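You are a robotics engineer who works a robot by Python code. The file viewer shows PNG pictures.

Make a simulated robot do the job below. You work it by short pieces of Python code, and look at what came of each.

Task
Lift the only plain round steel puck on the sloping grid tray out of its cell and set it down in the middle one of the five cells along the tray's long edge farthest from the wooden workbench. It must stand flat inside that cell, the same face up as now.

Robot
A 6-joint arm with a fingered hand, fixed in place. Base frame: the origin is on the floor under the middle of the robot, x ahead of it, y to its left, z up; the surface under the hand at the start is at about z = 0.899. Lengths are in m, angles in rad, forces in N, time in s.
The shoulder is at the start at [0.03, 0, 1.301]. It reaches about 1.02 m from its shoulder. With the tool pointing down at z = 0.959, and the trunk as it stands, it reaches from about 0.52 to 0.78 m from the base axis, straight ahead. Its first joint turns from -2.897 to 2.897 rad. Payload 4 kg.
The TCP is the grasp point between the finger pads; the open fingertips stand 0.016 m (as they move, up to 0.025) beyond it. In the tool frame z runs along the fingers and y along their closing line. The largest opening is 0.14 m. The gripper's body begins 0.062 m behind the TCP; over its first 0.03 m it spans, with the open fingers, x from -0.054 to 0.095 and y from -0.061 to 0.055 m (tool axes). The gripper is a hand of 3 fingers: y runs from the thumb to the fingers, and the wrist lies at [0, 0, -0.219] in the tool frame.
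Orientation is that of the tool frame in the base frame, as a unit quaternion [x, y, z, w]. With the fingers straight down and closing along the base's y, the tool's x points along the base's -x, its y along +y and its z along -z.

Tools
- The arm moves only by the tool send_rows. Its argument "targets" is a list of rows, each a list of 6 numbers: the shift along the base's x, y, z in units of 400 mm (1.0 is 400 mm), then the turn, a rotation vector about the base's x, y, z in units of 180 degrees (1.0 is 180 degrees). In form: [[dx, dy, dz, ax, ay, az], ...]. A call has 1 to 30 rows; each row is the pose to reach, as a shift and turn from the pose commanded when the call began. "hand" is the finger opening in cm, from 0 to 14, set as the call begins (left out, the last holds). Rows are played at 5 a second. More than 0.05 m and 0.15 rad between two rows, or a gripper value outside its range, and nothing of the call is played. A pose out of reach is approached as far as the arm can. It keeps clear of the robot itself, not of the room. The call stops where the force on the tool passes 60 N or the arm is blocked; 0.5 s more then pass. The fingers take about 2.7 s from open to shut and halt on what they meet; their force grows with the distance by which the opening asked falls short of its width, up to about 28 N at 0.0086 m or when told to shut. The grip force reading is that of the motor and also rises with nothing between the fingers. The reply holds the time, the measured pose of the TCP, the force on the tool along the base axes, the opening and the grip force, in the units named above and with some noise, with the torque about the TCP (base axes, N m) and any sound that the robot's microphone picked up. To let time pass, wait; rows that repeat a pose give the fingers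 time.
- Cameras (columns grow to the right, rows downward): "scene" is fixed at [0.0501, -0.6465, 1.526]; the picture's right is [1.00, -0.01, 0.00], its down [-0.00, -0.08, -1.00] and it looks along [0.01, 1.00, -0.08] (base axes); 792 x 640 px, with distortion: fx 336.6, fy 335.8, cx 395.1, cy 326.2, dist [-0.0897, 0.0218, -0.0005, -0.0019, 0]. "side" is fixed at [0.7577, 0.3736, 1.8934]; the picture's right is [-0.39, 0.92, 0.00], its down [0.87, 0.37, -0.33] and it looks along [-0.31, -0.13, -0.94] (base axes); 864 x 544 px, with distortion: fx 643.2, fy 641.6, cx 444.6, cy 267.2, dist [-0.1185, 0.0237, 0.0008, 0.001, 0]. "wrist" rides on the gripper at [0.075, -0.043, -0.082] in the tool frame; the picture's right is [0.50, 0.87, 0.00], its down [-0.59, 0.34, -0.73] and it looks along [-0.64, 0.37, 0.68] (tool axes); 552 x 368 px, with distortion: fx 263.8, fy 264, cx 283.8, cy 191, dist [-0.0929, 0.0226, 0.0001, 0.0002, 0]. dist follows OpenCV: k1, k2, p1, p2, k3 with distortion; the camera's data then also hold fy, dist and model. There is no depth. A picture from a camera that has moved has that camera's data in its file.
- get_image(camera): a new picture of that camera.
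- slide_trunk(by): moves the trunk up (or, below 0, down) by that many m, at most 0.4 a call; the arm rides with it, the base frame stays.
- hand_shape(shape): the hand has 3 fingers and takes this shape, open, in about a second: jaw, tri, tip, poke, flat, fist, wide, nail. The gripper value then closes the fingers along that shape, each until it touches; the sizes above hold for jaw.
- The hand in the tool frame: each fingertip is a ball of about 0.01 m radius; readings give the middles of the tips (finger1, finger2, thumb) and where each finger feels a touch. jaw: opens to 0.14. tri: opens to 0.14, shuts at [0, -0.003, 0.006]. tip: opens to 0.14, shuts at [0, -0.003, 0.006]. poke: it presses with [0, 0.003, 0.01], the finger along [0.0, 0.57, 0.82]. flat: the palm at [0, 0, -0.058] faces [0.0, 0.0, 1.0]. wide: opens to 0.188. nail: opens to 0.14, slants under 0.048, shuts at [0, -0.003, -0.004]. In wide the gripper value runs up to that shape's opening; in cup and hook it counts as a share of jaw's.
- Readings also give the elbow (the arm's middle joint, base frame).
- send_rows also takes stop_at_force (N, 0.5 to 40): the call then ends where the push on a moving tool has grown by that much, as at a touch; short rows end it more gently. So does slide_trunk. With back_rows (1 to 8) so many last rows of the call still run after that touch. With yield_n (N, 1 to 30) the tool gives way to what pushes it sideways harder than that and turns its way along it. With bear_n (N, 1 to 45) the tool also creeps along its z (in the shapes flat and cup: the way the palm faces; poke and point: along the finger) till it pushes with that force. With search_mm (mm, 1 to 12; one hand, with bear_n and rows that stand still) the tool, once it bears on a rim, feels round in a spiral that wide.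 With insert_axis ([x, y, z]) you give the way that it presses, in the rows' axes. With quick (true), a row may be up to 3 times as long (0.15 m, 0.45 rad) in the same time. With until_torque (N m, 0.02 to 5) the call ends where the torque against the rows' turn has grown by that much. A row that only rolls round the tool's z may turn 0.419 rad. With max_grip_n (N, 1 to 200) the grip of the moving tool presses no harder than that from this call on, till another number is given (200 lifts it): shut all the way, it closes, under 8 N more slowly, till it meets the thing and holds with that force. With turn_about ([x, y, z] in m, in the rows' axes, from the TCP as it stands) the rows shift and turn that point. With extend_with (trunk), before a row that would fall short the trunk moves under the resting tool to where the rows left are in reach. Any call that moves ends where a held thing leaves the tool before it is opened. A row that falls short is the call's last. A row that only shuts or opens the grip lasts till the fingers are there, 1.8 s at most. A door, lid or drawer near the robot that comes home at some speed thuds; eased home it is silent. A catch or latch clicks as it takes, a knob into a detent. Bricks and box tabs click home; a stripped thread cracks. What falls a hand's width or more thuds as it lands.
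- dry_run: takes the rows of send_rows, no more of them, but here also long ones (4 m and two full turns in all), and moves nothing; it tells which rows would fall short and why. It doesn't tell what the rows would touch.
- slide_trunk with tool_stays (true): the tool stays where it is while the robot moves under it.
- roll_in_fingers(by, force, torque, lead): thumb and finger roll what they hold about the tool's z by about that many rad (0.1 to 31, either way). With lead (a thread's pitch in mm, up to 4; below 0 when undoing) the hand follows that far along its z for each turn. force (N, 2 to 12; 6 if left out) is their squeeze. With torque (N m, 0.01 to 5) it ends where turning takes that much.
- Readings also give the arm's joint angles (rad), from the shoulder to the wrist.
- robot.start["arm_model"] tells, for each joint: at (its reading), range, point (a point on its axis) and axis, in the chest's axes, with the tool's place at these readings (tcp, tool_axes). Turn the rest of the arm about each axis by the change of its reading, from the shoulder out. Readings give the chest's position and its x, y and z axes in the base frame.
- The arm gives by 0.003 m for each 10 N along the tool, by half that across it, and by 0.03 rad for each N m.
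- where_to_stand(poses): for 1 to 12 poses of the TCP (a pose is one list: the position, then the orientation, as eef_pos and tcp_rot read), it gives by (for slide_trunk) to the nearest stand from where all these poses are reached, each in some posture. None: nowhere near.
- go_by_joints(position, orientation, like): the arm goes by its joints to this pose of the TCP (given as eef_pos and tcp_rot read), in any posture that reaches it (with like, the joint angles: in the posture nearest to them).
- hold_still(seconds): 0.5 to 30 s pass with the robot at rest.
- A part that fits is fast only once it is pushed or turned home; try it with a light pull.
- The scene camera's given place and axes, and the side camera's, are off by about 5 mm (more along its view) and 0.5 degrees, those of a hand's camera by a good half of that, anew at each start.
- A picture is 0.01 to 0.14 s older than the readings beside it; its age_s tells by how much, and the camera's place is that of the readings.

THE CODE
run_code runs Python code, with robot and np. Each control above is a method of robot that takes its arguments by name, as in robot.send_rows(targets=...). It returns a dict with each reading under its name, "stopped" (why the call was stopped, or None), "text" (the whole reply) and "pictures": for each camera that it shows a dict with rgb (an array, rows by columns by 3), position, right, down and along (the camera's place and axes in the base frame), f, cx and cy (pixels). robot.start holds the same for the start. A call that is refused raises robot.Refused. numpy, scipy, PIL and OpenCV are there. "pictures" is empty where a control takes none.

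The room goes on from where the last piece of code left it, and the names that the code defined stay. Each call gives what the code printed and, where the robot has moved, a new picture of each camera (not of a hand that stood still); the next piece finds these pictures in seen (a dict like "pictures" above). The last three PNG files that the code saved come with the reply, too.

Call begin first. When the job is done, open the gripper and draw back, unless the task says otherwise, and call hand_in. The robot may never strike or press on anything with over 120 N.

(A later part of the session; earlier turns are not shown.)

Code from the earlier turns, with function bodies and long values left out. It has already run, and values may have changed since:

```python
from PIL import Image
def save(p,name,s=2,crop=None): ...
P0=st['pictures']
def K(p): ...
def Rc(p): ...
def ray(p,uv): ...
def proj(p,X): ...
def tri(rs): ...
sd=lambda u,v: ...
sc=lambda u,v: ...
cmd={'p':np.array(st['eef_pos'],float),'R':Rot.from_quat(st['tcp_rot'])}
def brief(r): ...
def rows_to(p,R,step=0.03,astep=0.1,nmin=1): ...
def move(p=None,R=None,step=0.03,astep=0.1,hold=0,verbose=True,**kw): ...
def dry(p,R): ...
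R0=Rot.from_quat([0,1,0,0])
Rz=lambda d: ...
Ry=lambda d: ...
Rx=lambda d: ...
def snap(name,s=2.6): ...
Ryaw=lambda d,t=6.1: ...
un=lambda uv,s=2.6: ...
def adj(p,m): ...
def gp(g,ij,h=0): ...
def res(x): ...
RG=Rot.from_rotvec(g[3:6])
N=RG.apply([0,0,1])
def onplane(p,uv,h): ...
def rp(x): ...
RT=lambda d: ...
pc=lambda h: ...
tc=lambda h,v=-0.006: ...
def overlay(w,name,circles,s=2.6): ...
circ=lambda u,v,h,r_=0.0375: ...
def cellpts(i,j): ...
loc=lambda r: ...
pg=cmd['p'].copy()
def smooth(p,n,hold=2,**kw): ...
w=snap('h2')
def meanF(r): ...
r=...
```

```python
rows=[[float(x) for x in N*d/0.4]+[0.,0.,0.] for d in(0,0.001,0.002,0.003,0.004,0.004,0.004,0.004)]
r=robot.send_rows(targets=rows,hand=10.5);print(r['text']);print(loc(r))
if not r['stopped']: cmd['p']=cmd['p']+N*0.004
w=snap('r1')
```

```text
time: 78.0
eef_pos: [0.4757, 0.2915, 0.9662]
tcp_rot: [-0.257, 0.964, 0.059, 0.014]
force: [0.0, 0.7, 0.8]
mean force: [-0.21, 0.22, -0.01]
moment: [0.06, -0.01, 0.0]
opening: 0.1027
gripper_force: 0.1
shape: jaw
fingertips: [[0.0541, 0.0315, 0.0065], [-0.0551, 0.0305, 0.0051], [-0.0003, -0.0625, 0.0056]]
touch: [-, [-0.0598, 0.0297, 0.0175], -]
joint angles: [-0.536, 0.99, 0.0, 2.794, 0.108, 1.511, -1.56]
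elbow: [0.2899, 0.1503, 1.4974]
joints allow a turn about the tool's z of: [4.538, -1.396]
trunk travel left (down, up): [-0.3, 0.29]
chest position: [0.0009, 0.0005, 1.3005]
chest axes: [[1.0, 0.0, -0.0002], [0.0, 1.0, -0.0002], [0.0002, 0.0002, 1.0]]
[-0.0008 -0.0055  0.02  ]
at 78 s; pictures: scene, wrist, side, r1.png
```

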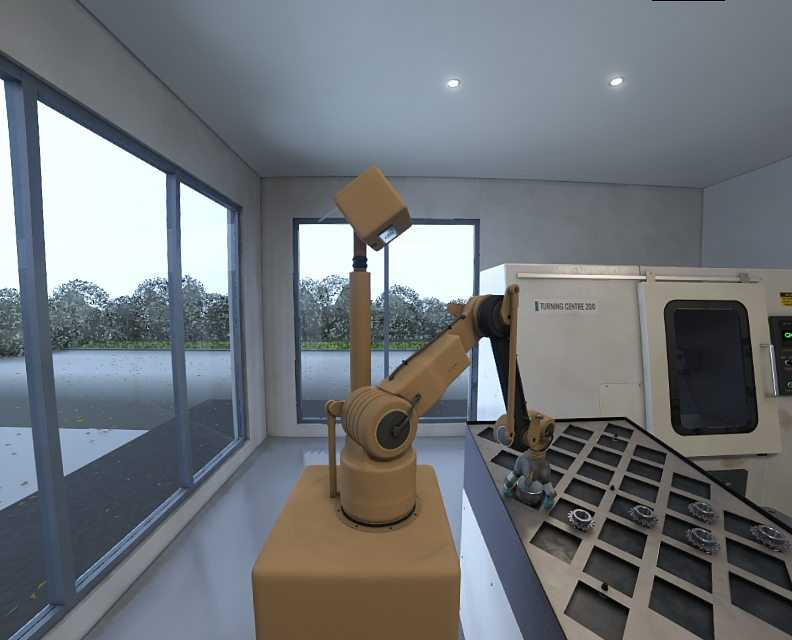

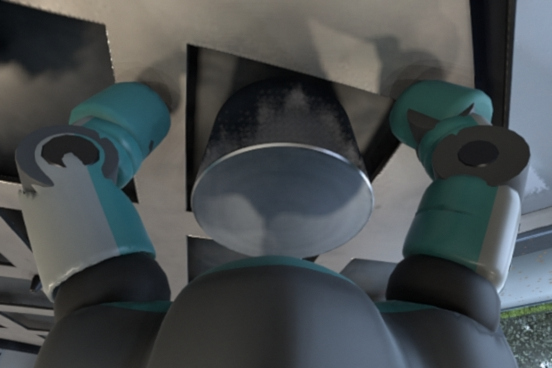

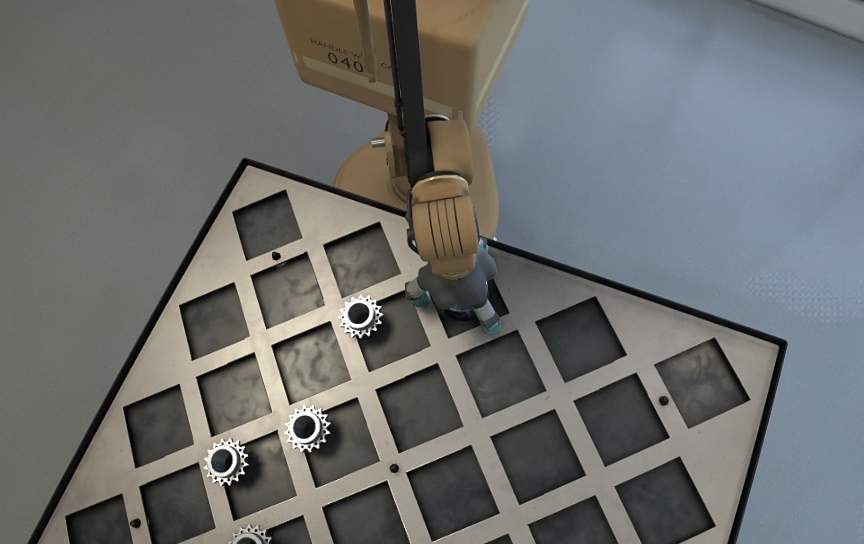

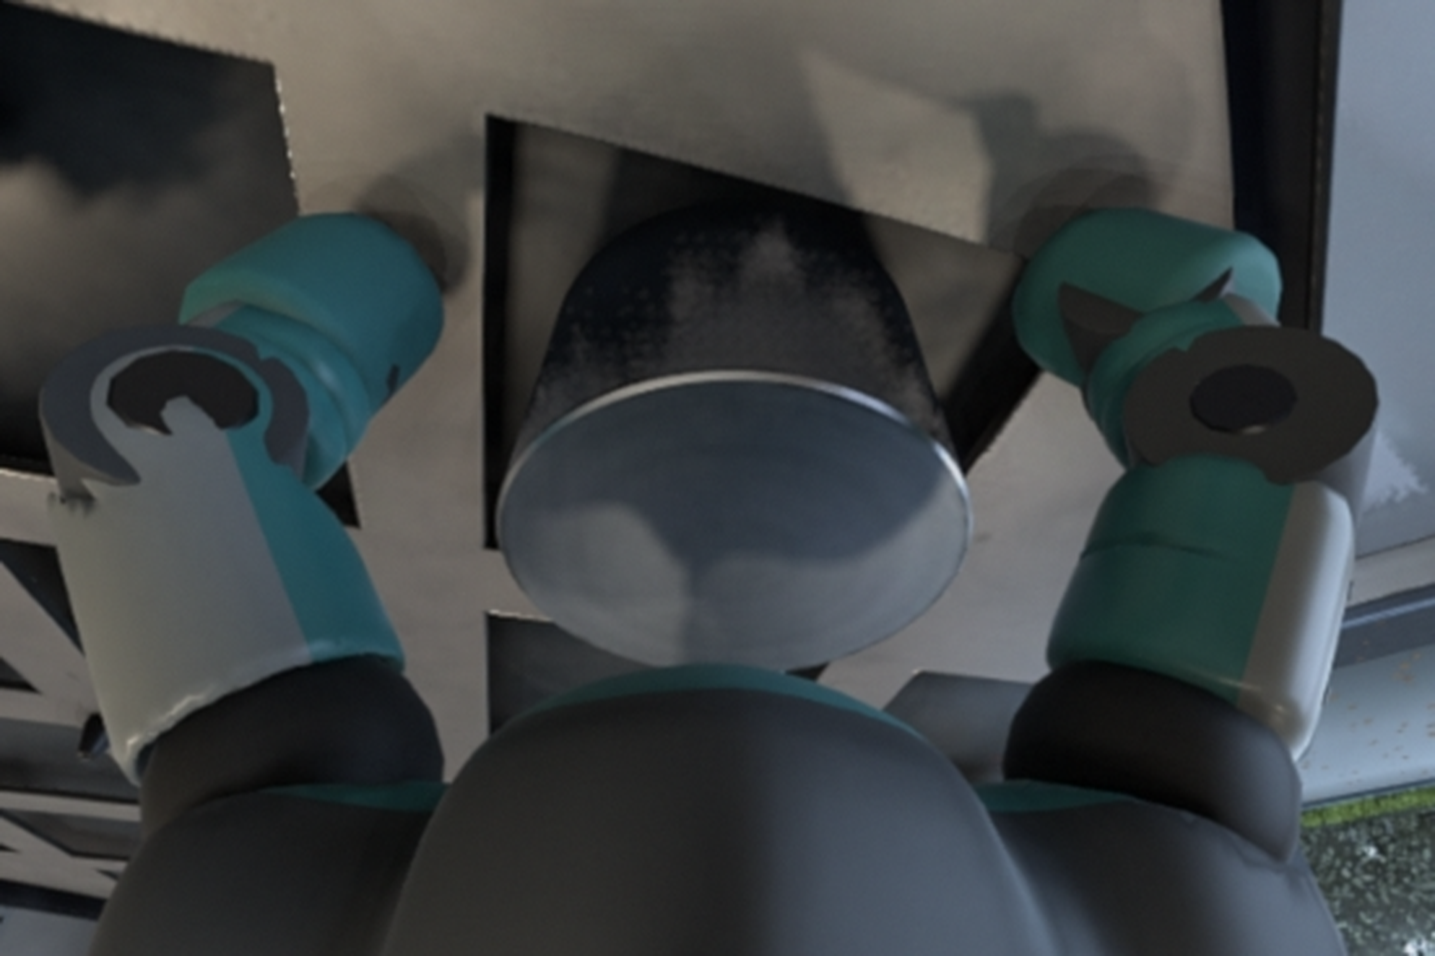

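```python
r=move(cmd['p']+N*0.045,step=0.006,hold=1)
r=move(tc(0.12,-0.005),step=0.015,hold=1,hand=14)
w=snap('f1');overlay(w,'f1.png',[cellpts(0,0),circ(-0.0012,-0.005,0.0342)])
r=move(tc(0.12,-0.005),RT(-60),astep=0.12,hold=1)
w=snap('f2');overlay(w,'f2.png',[cellpts(0,0),circ(-0.0012,-0.005,0.0342)])
```

```text
t 80.3 stop None pos [0.4747, 0.2874, 1.0104] rot [-0.257, 0.964, 0.059, 0.014] F [-0.3, -0.5, -0.1] M [-0.01, 0.01, 0.05] open 0.1027 gf 0.1 q [-0.527, 0.871, 0.0, 2.719, 0.108, 1.513, -1.569]
t 81.5 stop None pos [0.4752, 0.2786, 1.0668] rot [-0.257, 0.964, 0.059, 0.013] F [0.0, 0.5, 0.8] M [-0.01, 0.0, 0.01] open 0.1401 gf 0.1 q [-0.515, 0.726, 0.0, 2.604, 0.108, 1.515, -1.581]
t 85.2 stop None pos [0.4753, 0.2805, 1.0658] rot [0.501, 0.864, 0.053, -0.03] F [-0.8, -0.4, 0.0] M [-0.01, 0.02, 0.04] open 0.1401 gf 0.1 q [-0.518, 0.724, 0.0, 2.606, 0.105, 1.51, -0.005]
at 86 s; pictures: scene, wrist, side, f1.png, f2.png
```

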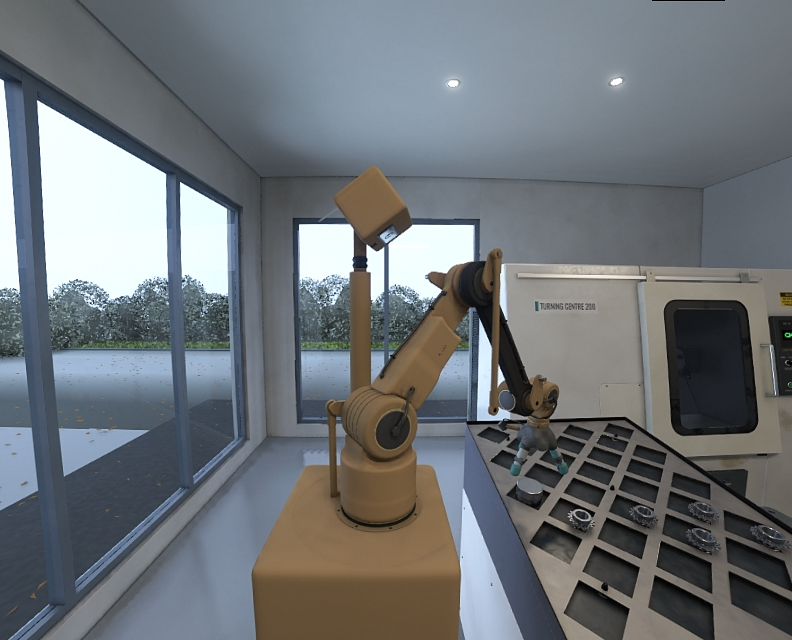

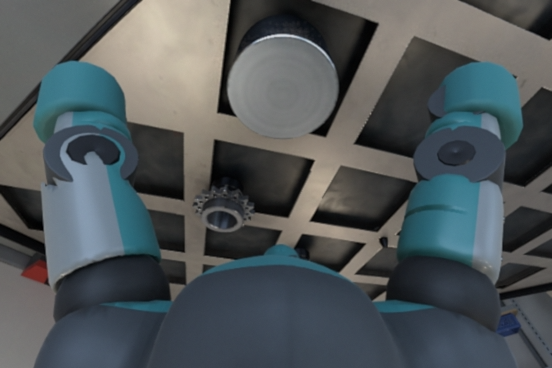

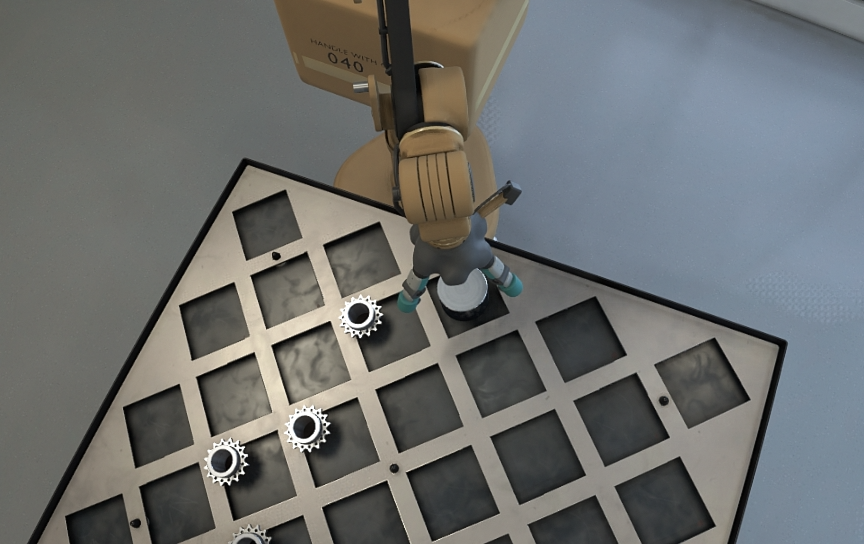

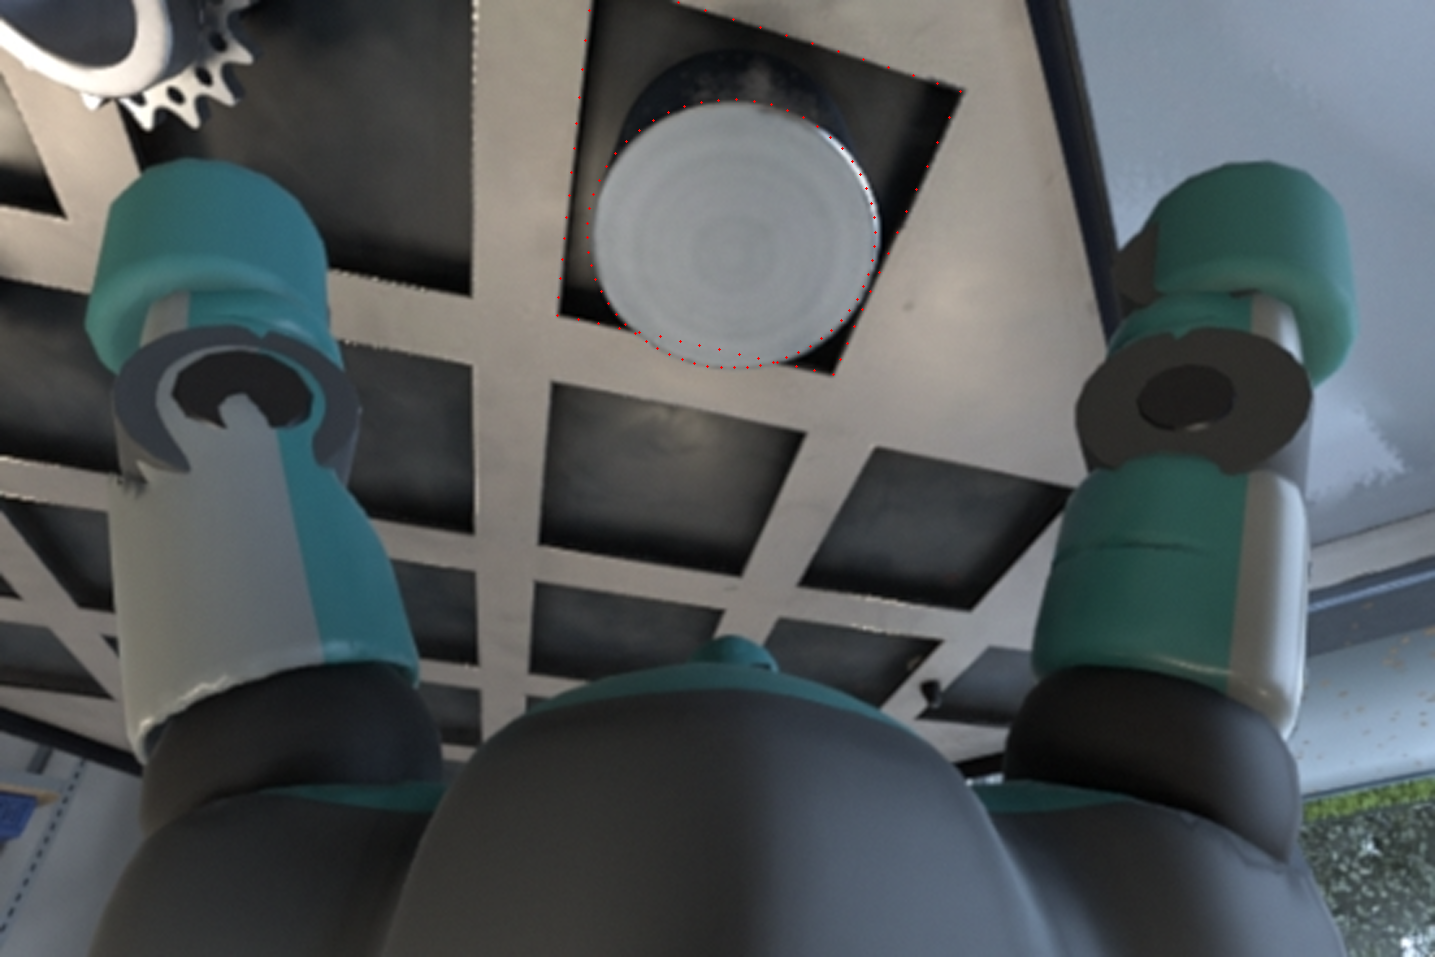

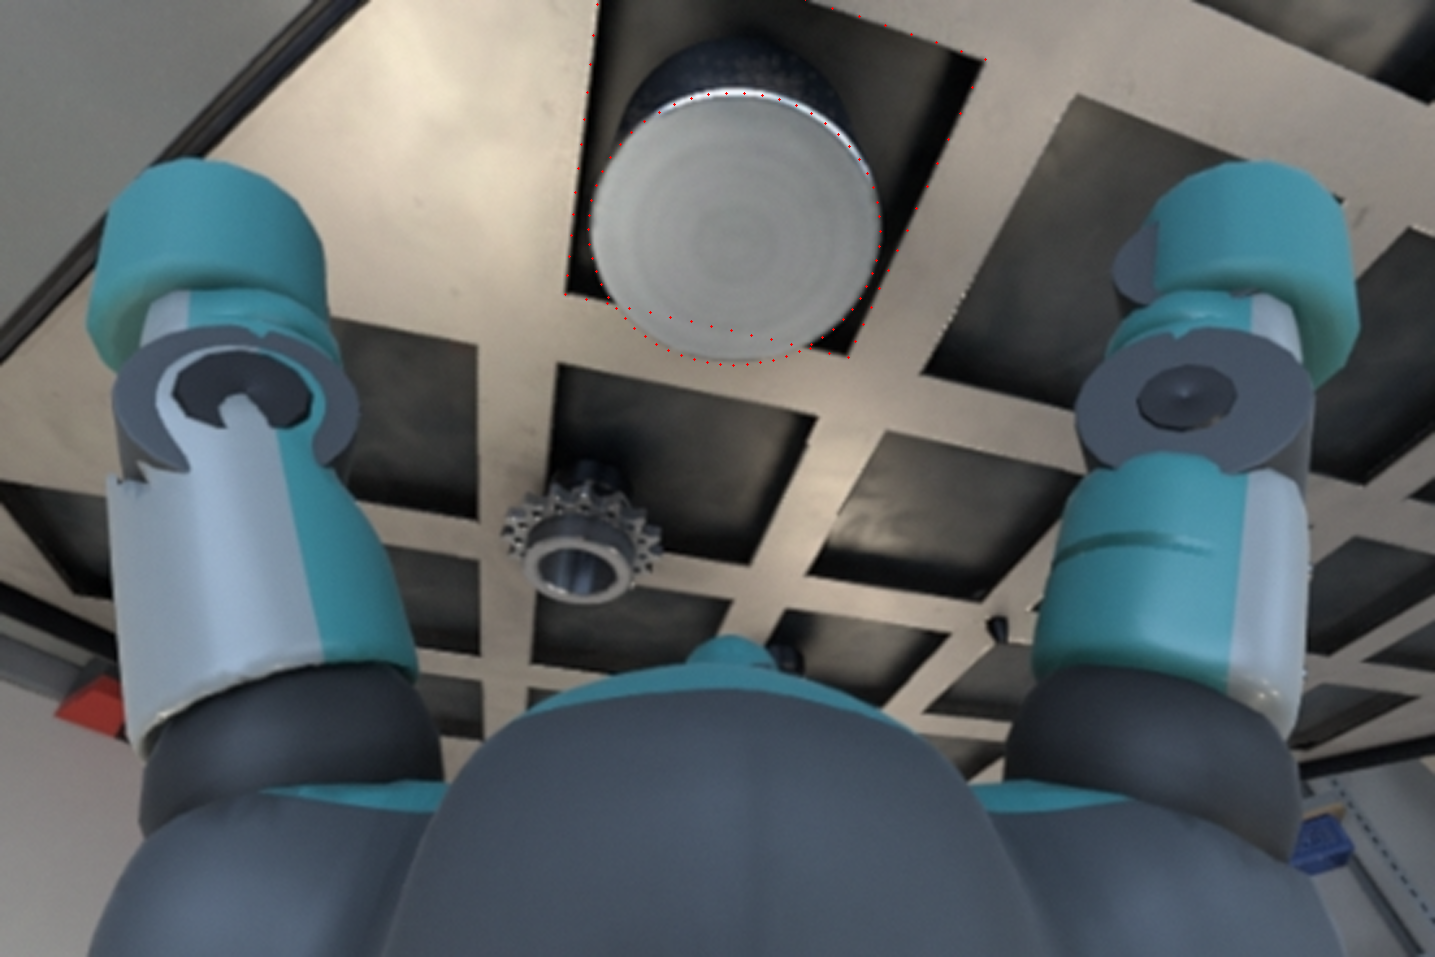

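```python
r=move([0.49,0.25,1.22],RT(-20))
r=move([0.485,-0.05,1.30],R0)
robot.hold_still(seconds=3)
a=robot.get_image(camera='side')['pictures']['side'];b=robot.get_image(camera='scene')['pictures']['scene']
Image.fromarray(np.hstack([P0['side']['rgb'],a['rgb']])).save('a.png')
save(np.hstack([P0['scene']['rgb'][400:640,450:792],b['rgb'][400:640,450:792]]),'b.png',2.4)
```

```text
t 87.5 stop None pos [0.4875, 0.2499, 1.2202] rot [0.175, 0.983, 0.061, -0.011] F [0.2, -0.4, 0.9] M [-0.01, -0.02, 0.02] open 0.1401 gf 0.0 q [-0.452, 0.391, 0.0, 2.204, 0.113, 1.52, -0.77]
t 90.2 stop None pos [0.4843, -0.048, 1.2979] rot [0.002, 1.0, 0.001, 0.0] F [-1.2, -0.3, -0.6] M [0.04, 0.0, 0.01] open 0.1401 gf 0.1 q [0.106, 0.145, 0.0, 2.011, 0.002, 1.569, -1.676]
at 93 s; pictures: scene, wrist, side, a.png, b.png
```

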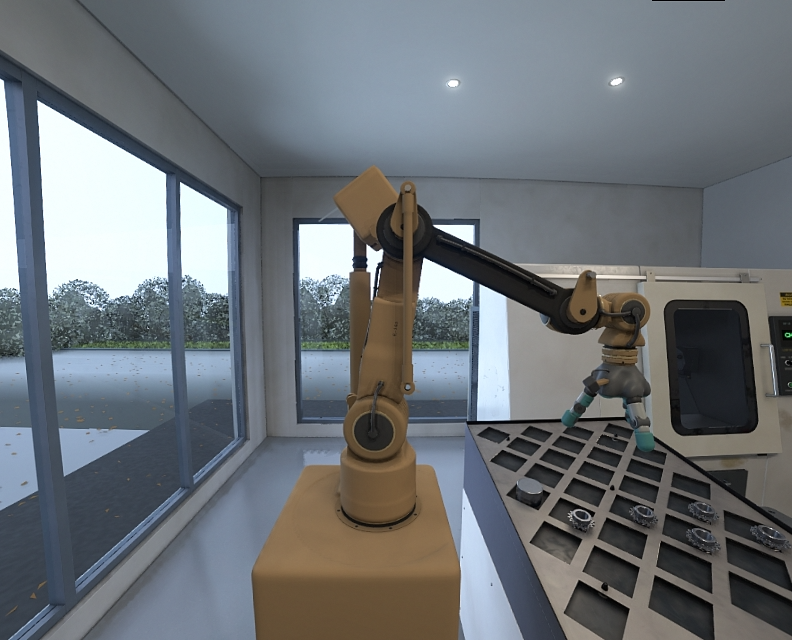

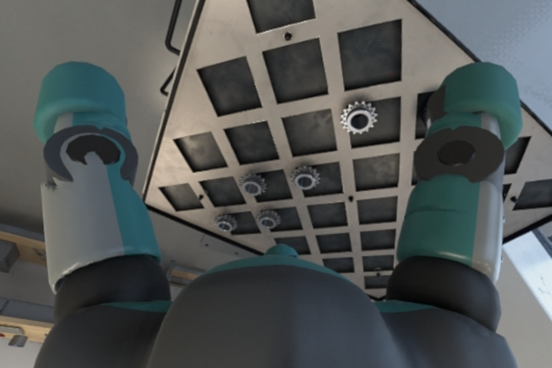

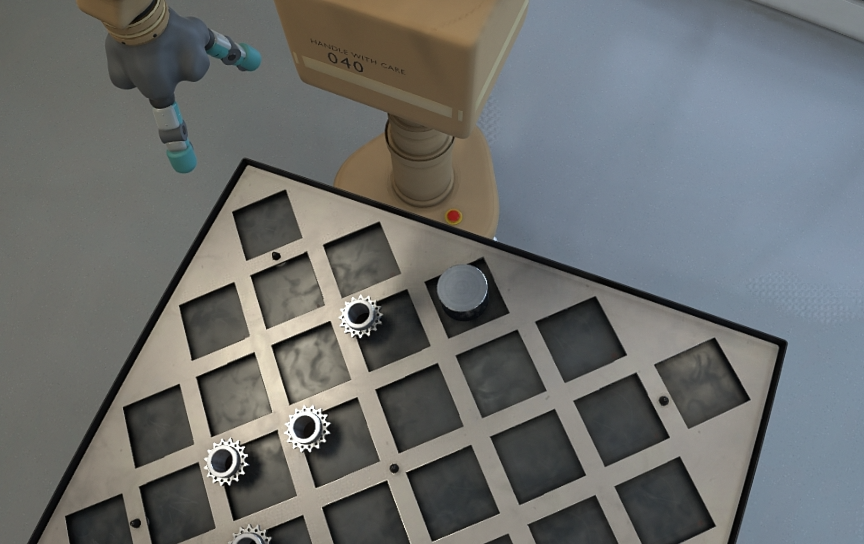

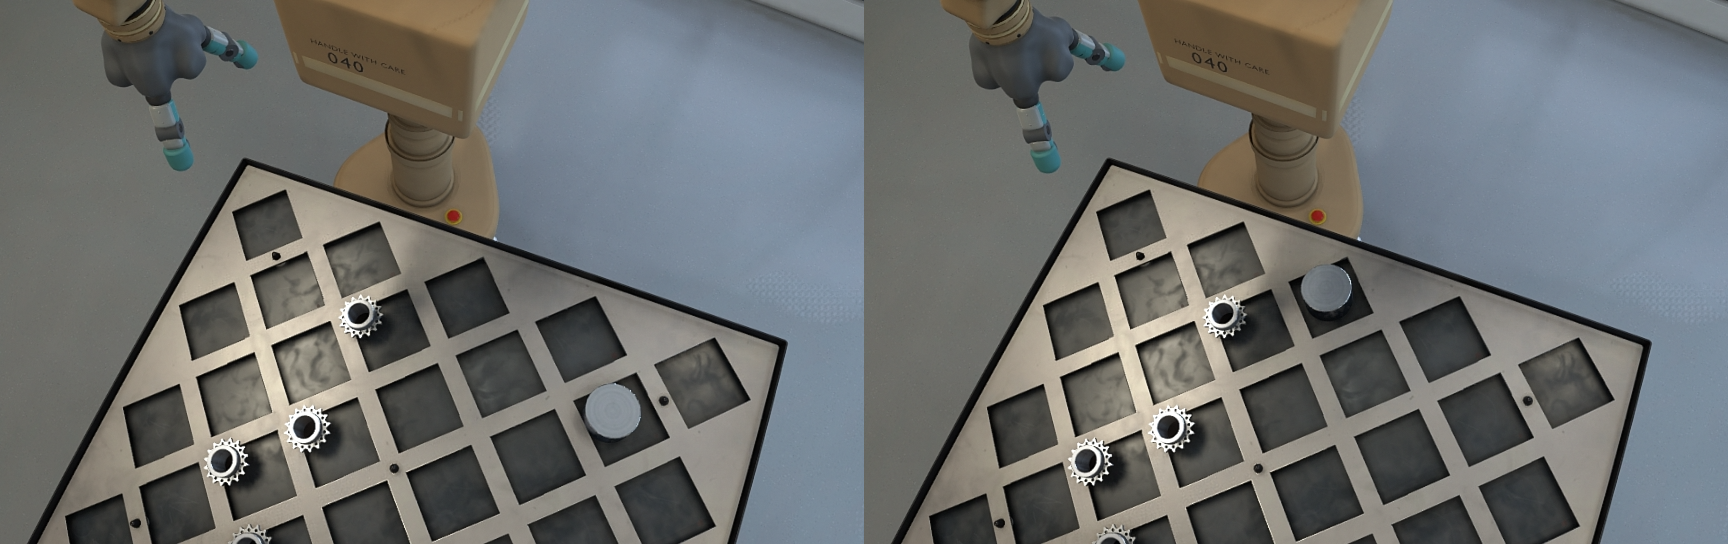

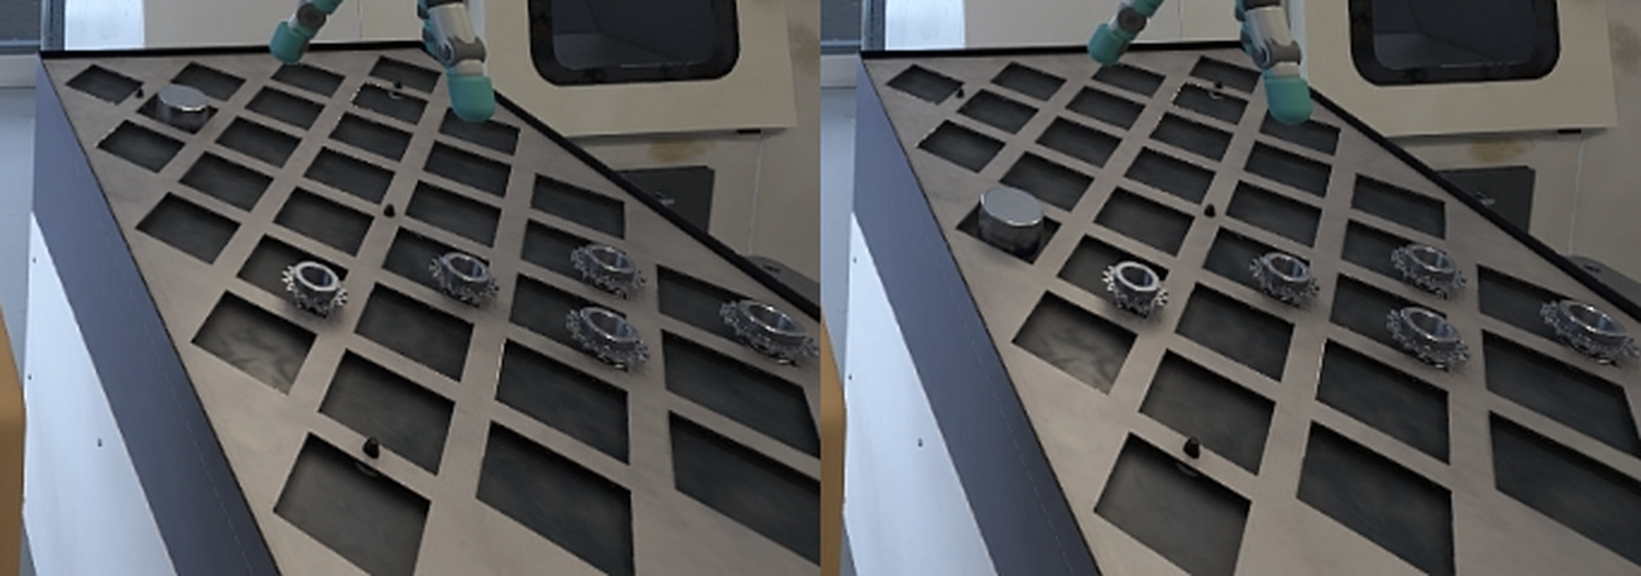

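Request:
hand_in()

```text
Handed in.
```

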